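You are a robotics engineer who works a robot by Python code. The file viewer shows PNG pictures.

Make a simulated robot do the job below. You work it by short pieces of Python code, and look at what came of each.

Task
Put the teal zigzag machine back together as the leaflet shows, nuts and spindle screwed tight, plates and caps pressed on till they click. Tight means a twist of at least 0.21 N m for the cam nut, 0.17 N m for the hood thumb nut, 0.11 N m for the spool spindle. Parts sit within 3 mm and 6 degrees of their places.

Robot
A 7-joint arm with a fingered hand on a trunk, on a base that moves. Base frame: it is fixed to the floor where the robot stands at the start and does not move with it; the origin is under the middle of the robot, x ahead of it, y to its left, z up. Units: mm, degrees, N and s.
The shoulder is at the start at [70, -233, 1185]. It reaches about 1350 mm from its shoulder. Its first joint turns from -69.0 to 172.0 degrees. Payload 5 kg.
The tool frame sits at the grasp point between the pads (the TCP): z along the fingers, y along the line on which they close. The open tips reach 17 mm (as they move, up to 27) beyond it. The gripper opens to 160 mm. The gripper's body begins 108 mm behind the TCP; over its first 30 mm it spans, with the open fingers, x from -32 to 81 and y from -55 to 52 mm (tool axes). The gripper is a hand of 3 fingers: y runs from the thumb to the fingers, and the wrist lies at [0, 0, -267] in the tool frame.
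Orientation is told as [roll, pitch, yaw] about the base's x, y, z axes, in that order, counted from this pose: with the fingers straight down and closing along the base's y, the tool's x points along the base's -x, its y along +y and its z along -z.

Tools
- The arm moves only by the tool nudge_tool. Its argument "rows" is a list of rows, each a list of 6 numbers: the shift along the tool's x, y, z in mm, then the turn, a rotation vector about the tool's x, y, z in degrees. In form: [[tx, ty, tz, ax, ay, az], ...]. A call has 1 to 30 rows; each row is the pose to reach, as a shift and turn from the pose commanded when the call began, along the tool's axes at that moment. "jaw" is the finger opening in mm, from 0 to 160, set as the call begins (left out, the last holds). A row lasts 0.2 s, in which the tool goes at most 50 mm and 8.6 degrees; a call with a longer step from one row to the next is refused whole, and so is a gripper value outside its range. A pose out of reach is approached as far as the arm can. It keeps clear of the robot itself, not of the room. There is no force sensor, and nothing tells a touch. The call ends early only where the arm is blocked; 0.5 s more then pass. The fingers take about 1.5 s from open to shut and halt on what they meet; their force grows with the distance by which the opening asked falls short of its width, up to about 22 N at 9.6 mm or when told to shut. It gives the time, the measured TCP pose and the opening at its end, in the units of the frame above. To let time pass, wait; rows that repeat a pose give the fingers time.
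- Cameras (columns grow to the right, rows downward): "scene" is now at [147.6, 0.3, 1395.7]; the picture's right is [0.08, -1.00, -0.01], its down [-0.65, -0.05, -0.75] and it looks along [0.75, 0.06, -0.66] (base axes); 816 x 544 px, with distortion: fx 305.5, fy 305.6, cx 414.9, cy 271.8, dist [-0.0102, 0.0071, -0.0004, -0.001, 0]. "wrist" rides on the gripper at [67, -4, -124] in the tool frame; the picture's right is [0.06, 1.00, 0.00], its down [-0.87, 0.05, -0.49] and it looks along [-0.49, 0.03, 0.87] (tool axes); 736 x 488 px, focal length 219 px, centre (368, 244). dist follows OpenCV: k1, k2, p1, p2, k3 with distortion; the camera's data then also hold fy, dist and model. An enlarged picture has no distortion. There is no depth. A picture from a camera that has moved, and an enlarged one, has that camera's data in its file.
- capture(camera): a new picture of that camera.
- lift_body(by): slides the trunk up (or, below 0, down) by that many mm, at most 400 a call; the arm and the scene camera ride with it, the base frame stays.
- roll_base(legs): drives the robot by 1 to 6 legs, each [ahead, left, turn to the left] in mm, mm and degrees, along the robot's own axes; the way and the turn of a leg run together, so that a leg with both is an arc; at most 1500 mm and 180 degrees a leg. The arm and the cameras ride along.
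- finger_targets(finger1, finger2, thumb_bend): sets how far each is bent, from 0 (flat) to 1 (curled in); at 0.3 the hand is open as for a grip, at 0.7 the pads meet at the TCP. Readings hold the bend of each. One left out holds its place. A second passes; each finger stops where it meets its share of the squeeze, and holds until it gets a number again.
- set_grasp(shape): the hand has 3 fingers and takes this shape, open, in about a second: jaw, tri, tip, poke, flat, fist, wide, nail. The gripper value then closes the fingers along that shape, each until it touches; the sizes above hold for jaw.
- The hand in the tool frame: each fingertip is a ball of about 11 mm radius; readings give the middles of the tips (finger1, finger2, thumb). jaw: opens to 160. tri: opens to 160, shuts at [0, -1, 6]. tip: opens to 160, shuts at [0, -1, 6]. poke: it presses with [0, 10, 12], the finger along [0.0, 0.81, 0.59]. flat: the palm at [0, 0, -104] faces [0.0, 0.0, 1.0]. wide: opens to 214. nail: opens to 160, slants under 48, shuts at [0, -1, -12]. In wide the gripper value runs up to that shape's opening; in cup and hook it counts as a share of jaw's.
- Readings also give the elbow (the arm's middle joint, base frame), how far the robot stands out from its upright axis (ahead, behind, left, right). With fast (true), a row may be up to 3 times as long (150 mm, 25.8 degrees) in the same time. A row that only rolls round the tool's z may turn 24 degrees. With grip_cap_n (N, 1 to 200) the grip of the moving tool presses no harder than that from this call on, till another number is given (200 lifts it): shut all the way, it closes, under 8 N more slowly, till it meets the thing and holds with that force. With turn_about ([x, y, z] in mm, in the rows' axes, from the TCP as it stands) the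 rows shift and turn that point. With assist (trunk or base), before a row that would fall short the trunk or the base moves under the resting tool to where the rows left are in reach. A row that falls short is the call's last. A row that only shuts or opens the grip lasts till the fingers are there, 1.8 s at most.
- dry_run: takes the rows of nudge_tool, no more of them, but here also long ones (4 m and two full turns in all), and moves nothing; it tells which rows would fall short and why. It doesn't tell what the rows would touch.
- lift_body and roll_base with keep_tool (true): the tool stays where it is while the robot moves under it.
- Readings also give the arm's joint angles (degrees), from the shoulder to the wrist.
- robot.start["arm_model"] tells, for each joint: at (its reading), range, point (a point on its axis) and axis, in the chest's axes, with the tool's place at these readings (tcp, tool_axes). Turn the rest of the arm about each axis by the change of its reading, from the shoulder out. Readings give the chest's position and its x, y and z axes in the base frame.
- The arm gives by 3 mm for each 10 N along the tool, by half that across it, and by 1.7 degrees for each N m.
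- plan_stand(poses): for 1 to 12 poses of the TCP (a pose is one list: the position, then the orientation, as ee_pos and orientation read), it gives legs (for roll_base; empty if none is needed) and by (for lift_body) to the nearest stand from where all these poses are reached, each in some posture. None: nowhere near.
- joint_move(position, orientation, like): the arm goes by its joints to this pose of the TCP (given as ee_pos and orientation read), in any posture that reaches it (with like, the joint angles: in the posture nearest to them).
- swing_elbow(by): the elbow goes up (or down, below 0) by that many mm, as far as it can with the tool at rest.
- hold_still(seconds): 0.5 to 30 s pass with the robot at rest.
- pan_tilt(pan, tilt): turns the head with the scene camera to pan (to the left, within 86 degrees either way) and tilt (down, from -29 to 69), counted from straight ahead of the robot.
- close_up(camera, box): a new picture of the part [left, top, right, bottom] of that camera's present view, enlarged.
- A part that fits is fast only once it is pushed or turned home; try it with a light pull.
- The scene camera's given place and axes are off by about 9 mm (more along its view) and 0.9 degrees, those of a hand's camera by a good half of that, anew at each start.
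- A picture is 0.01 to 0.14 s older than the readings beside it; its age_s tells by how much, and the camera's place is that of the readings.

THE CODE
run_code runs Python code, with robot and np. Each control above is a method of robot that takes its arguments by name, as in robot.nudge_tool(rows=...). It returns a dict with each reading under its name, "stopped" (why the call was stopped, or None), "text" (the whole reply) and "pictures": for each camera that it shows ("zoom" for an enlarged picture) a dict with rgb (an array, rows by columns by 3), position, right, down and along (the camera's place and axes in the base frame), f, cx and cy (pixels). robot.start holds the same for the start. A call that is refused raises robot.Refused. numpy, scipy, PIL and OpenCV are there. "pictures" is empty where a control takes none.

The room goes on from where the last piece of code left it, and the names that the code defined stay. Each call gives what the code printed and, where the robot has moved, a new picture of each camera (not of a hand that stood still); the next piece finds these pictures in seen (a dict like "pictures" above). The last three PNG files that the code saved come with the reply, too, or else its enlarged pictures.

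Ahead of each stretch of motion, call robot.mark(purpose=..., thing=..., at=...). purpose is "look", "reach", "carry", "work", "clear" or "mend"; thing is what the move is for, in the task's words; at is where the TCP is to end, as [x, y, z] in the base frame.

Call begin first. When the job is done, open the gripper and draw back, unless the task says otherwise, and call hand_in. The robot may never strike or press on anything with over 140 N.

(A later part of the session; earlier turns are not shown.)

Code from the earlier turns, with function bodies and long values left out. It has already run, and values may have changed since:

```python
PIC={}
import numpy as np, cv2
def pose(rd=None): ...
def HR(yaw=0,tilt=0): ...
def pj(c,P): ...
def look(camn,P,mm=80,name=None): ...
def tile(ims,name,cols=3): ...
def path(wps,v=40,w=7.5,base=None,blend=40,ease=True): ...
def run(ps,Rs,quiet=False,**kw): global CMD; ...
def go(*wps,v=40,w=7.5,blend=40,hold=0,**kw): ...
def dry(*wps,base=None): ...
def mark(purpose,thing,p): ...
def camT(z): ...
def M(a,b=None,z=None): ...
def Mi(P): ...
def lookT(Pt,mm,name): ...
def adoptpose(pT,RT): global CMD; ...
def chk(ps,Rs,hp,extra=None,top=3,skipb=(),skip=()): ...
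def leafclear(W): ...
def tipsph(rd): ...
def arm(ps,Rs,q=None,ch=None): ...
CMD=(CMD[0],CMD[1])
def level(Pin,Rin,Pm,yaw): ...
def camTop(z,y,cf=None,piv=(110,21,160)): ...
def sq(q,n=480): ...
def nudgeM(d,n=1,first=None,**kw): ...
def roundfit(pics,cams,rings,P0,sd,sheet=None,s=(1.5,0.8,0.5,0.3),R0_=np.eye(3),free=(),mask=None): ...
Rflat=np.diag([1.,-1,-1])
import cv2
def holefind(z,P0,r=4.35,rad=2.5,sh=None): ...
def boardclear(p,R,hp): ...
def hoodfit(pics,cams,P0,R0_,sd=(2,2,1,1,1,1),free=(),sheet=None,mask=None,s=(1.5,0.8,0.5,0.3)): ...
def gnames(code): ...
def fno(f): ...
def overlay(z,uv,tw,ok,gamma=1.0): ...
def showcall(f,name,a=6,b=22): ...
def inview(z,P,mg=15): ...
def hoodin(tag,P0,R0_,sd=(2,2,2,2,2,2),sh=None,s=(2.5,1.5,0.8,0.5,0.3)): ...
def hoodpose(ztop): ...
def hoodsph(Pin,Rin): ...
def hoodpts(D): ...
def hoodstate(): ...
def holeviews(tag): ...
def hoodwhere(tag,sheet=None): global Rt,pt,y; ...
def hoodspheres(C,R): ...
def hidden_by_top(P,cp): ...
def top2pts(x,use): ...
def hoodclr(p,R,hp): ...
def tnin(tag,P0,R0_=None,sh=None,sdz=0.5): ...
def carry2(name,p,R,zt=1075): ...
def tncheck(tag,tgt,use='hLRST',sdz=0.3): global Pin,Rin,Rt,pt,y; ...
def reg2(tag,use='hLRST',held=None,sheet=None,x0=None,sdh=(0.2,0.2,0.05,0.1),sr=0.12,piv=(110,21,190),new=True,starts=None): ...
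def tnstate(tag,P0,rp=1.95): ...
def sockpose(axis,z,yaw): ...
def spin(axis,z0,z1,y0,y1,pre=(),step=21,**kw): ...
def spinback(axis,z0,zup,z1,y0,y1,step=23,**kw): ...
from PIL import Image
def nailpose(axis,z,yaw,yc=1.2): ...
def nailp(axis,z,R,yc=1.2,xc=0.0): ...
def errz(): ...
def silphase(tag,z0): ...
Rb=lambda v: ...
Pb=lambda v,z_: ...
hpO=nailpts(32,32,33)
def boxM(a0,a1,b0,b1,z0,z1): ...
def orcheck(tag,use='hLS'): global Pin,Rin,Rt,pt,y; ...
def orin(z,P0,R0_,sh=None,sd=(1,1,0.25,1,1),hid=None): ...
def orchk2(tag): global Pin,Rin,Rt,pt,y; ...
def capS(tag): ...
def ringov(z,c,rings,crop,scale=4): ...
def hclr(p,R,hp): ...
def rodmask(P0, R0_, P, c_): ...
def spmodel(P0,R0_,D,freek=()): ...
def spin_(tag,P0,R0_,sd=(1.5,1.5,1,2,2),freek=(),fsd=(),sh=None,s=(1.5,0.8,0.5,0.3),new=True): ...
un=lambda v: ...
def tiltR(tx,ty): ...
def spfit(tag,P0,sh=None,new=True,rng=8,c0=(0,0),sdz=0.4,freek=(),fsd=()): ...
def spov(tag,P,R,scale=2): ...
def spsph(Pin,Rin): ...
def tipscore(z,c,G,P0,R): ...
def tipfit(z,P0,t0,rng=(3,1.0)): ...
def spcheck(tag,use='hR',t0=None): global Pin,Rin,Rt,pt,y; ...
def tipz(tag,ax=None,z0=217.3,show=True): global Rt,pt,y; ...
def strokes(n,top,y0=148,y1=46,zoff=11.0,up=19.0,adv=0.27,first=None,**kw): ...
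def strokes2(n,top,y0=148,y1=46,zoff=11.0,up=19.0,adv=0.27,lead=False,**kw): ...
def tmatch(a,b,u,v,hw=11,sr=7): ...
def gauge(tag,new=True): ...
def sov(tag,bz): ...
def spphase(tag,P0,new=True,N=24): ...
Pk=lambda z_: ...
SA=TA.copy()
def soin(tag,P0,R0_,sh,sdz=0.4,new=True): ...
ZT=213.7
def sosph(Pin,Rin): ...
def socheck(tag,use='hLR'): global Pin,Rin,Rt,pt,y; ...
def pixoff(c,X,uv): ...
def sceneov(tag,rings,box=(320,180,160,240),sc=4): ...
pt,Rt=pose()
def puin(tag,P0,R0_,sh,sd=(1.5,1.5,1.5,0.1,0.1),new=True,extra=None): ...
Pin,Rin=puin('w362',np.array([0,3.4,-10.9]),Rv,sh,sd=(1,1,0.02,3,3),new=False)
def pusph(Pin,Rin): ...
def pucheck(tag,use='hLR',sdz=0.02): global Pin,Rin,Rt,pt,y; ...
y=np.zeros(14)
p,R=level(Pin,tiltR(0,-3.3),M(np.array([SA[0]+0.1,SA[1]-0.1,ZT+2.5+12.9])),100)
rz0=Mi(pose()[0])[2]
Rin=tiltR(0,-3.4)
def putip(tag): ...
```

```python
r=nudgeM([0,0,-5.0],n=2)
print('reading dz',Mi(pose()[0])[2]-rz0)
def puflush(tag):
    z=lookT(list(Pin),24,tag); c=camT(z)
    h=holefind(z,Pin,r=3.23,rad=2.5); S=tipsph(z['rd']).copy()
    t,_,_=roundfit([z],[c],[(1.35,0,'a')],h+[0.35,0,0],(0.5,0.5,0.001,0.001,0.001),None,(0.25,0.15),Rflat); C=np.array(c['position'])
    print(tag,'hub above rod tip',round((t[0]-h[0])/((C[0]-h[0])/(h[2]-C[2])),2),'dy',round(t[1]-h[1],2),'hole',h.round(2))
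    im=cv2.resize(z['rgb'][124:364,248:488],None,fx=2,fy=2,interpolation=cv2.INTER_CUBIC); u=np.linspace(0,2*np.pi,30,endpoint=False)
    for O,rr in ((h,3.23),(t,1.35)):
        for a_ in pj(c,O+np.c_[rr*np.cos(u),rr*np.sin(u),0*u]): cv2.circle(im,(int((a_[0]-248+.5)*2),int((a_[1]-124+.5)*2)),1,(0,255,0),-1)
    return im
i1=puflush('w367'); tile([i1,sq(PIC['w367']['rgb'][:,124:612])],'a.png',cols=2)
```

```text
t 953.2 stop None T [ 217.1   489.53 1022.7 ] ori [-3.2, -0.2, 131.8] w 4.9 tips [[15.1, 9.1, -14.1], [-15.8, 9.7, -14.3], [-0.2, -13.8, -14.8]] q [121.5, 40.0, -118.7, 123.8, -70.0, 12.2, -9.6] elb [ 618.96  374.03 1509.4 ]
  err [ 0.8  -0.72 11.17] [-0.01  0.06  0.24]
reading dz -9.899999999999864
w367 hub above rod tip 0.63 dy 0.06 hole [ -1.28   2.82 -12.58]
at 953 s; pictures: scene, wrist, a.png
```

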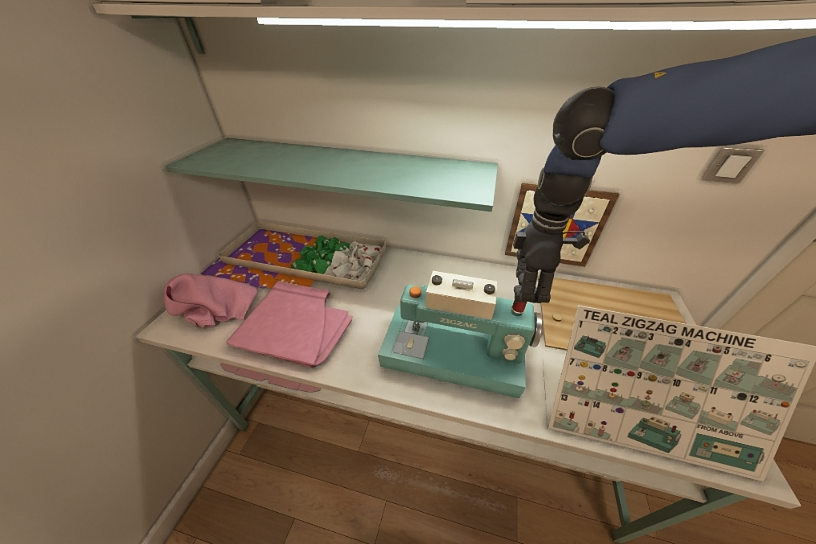

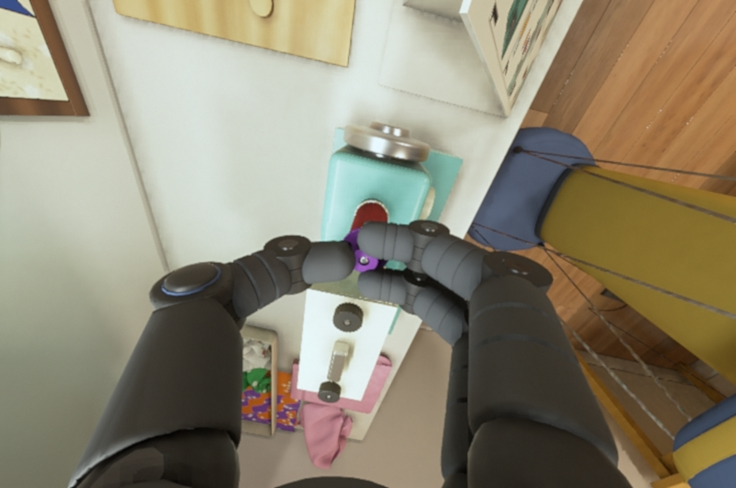

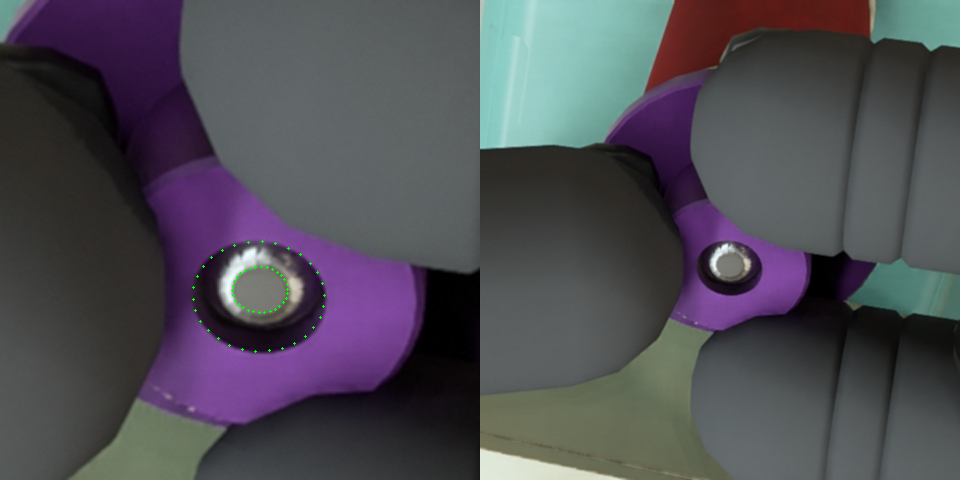

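```python
Z_=Mi(CMD[0])[2]; mark('work','purple cap',CMD[0]+[0,0,205.0-Z_])
r=nudgeM([0,0,205.0-Z_-8],n=3,first=[0,0,8])
Pin=np.array([-0.3,3.3,-10.5]); i1=puflush('w368')
pt,Rt,y=reg2('w368',use='hLR',held=pusph(Pin,Rin),x0=y[:6]); print('cmd z',Mi(CMD[0])[2])
tile([i1,sq(PIC['w368']['rgb'][:,124:612])],'a.png',cols=2)
```

```text
t 954.5 stop None T [ 216.49  489.31 1026.5 ] ori [-3.2, -0.1, 131.7] w 1.0 tips [[15.2, 8.9, -11.2], [-14.9, 10.7, -12.6], [0.2, -12.6, -13.3]] q [121.9, 40.0, -118.3, 124.1, -70.4, 12.5, -9.2] elb [ 619.79  369.65 1511.3 ]
  err [ 0.19 -0.93  0.14] [ 0.01 -0.04  0.14]
w368 hub above rod tip 0.69 dy 0.03 hole [ -0.22   3.43 -10.5 ]
reg [-0.83 -1.37  1.33  0.11  0.15 -0.03] hood [ 0.16  0.01  0.04 -0.11] tool [244.02  25.04 204.54] yaw 99.96 scores [0.88, 0.88]
cmd z 205.0000000000001
at 954 s; pictures: scene, wrist, a.png
```

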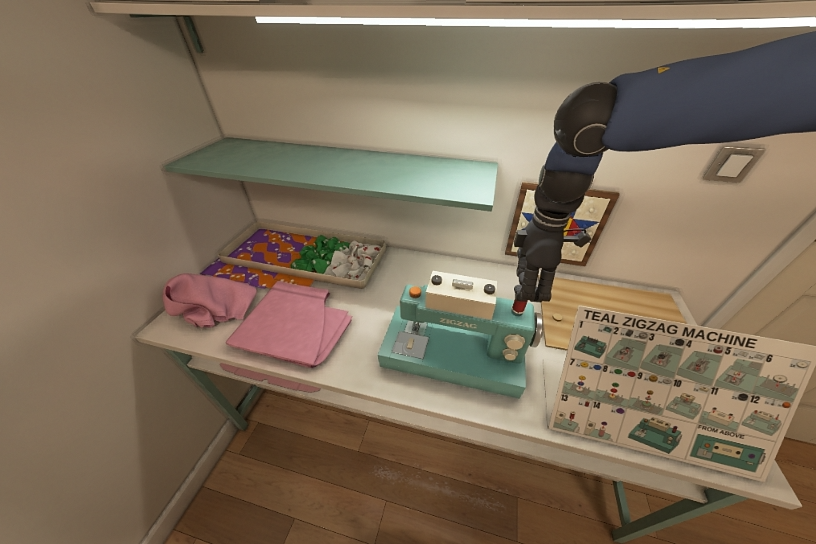

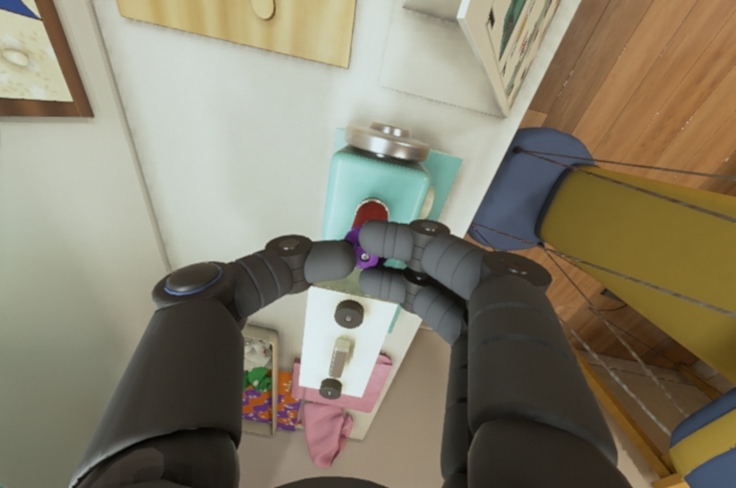

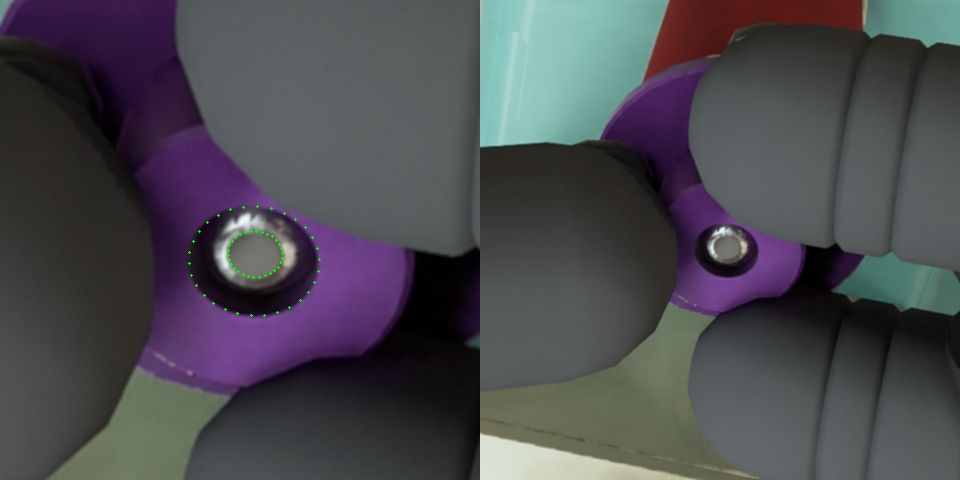

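```python
r=nudgeM([0,0,2.0],n=1)
Pin=np.array([0.0,3.3,-9.0]); i1=puflush('w369')
pt,Rt,y=reg2('w369',use='hLR',held=pusph(Pin,Rin),x0=y[:6]); print('cmd z',Mi(CMD[0])[2])
tile([i1,sq(PIC['w369']['rgb'][:,124:612])],'a.png',cols=2)
```

```text
t 955.2 stop None T [ 217.06  489.08 1029.9 ] ori [-3.4, -0.2, 131.6] w 0.0 tips [[14.5, 8.4, -13.0], [-14.9, 8.6, -13.1], [-0.7, -12.5, -13.9]] q [122.1, 40.1, -118.1, 124.0, -70.6, 12.8, -9.3] elb [ 619.01  373.53 1511.  ]
  err [ 0.76 -1.16  1.54] [0.19 0.1  0.04]
w369 hub above rod tip 0.53 dy -0.06 hole [ 1.15  3.78 -9.  ]
reg [-1.1  -0.51  1.33  0.09  0.14  0.01] hood [ 0.14  0.02  0.04 -0.11] tool [243.98  25.1  208.17] yaw 99.97 scores [0.88, 0.88]
cmd z 207.0000000000001
at 955 s; pictures: scene, wrist, a.png
```

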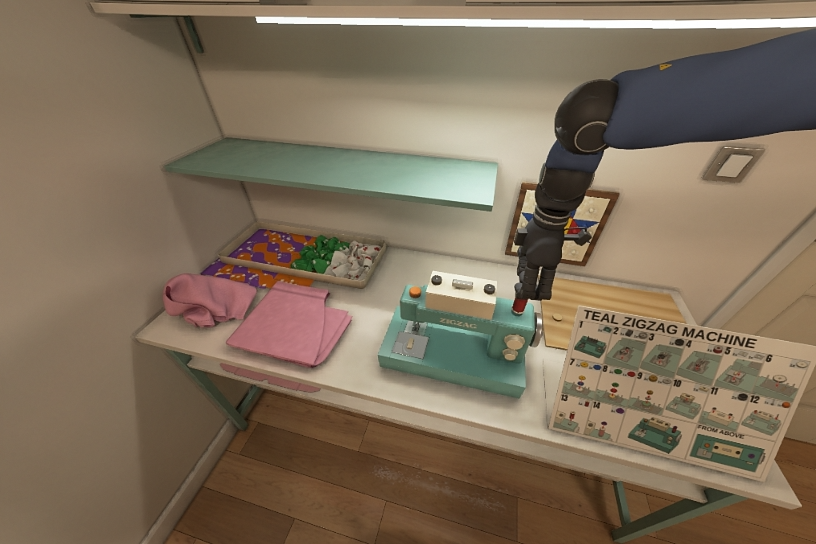

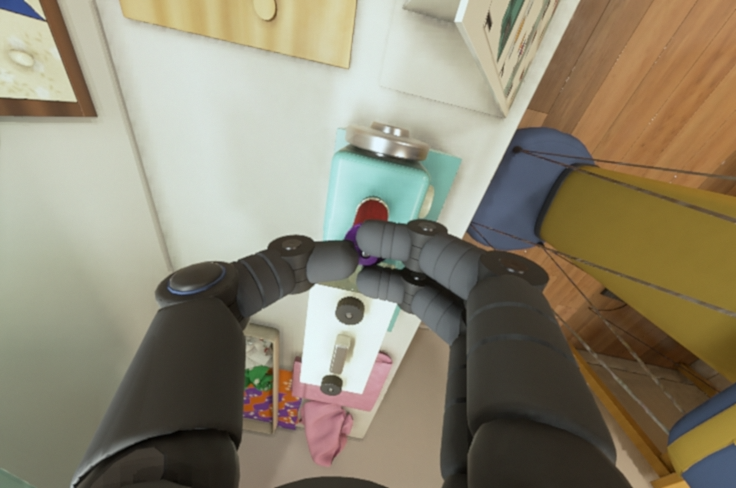

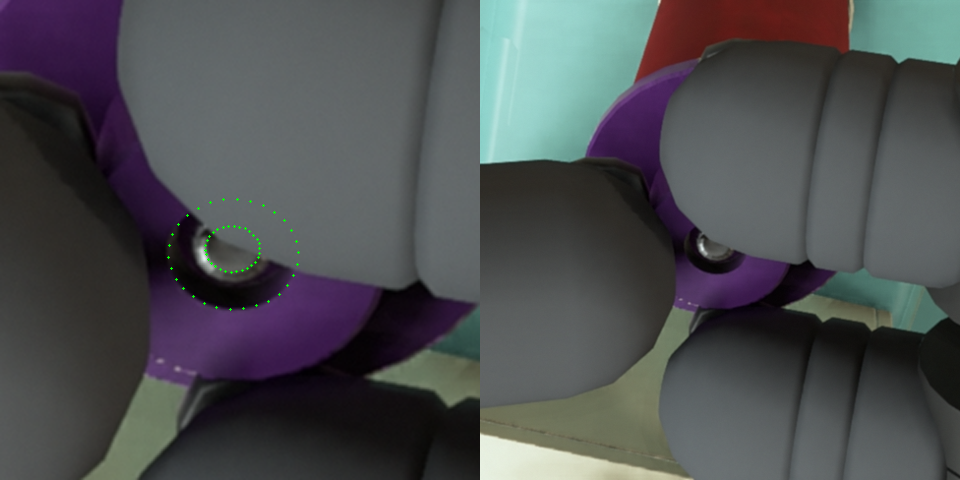

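```python
p0,R0_=CMD; Rf=HR(100,0); pf=np.array([175.,470.,1190.])
wps=[(p0+[0,0,35],R0_),(pf,Rf)]
d=dry(*wps); ps,Rs=path(wps,blend=20); print(chk(ps,Rs,hpO,top=4)); A=arm(ps,Rs); print(min(leafclear(a[3]) for a in A),np.round(A[-1][0]),len(ps))
assert 'every row is in reach' in d['text']
mark('clear','purple cap',pf)
r=run([p0+[0,0,2]],[R0_],jaw=44,grip_cap_n=200,quiet=True)
r=go(*wps,blend=20)
zs=look('scene',M(np.array([SA[0],SA[1],175])),60,'s370'); Image.fromarray(zs['rgb']).save('a.png')
zs=look('scene',M(np.array([110,10,110])),420,'s371'); Image.fromarray(zs['rgb']).resize((1224,816),Image.LANCZOS).save('b.png')
zs=look('wrist',M(np.array([120,15,170])),380,'w371'); Image.fromarray(zs['rgb']).resize((1104,732),Image.LANCZOS).save('c.png')
```

```text
every row is in reach
fingertips at the last pose, as now bent (base frame): [[495.0, 79.0, 1204.0], [474.0, 101.0, 1204.0], [500.0, 104.0, 1205.0]]
[(20.7, 'f2tip', 'spool', 1), (26.0, 'thtip', 'spindle', 1), (157.9, 'thm', 'shelf', 5)]
319.9522160517335 [ 132.   36. -112.  119.  -77.   31.  -10.] 6
t 957.7 stop None T [ 177.17  466.42 1190.5 ] ori [-0.1, -0.2, 131.6] w 42.2 tips [[15.0, 31.5, -12.2], [-15.1, 32.3, -11.1], [-0.2, -34.5, -13.2]] q [137.8, 33.7, -118.7, 119.8, -70.9, 33.3, -8.3] elb [ 578.24  308.8  1634.9 ]
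  err [ 2.17 -3.58  0.5 ] [ 0.06  0.21 -0.  ]
at 958 s; pictures: scene, wrist, a.png, b.png, c.png
```

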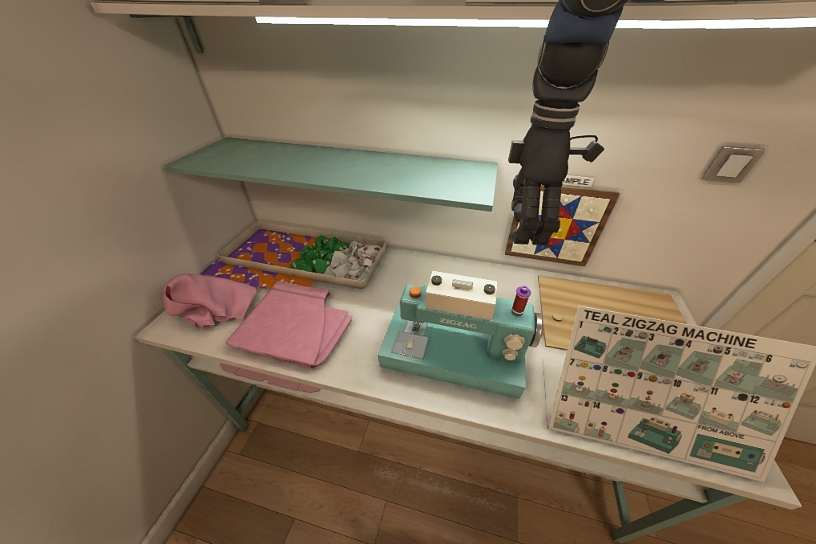

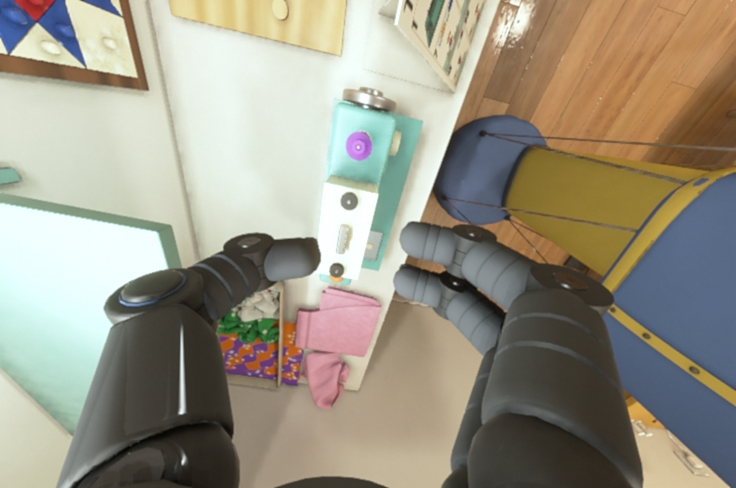

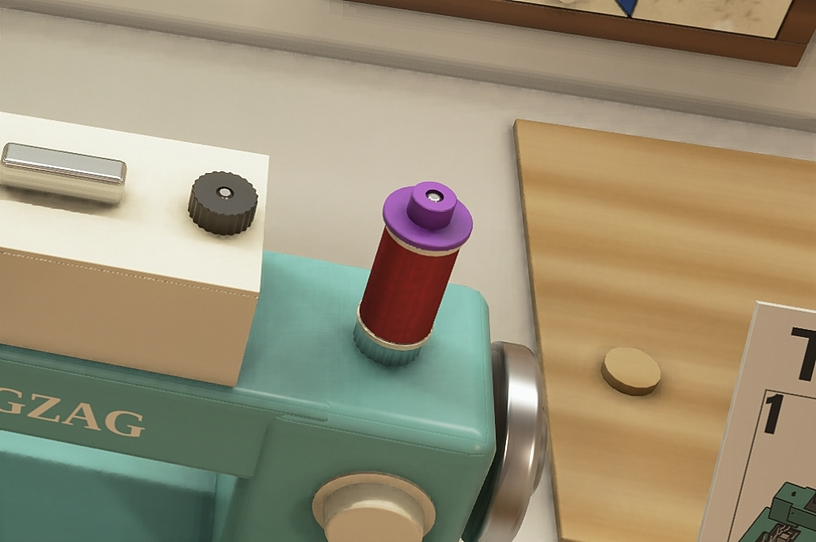

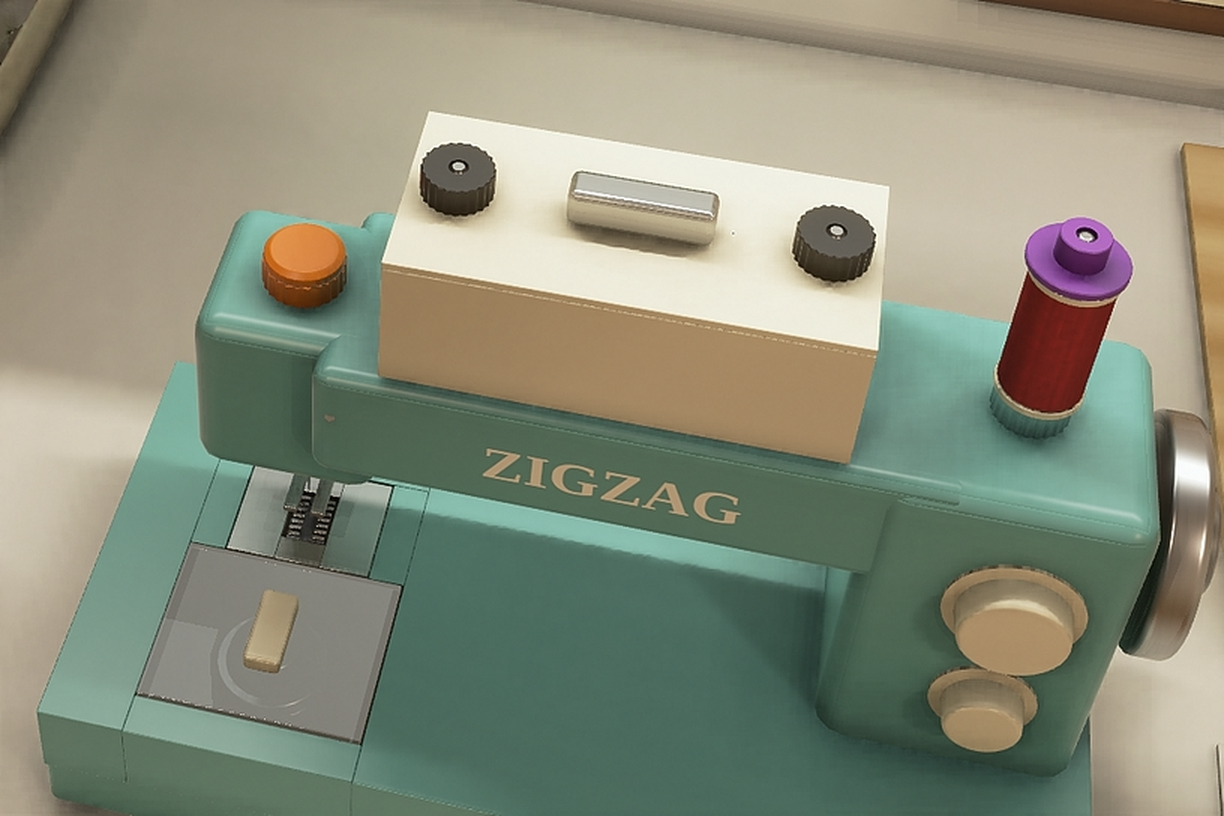

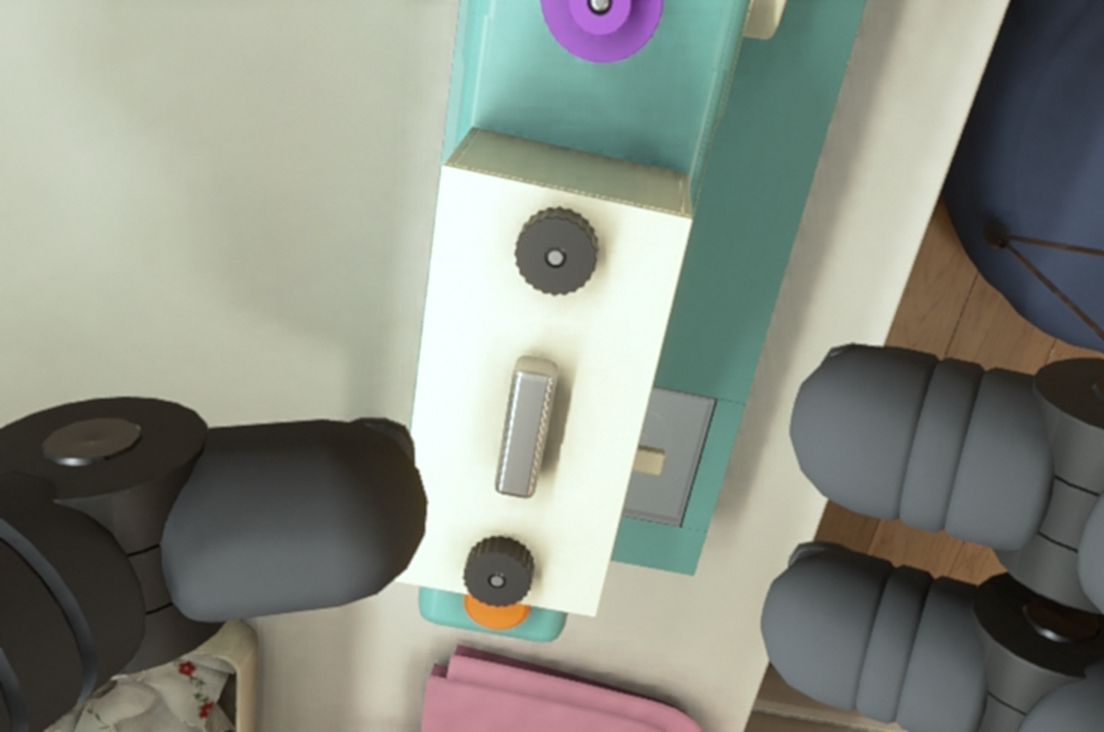

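Request:
hand_in()

```text
Handed in.
```

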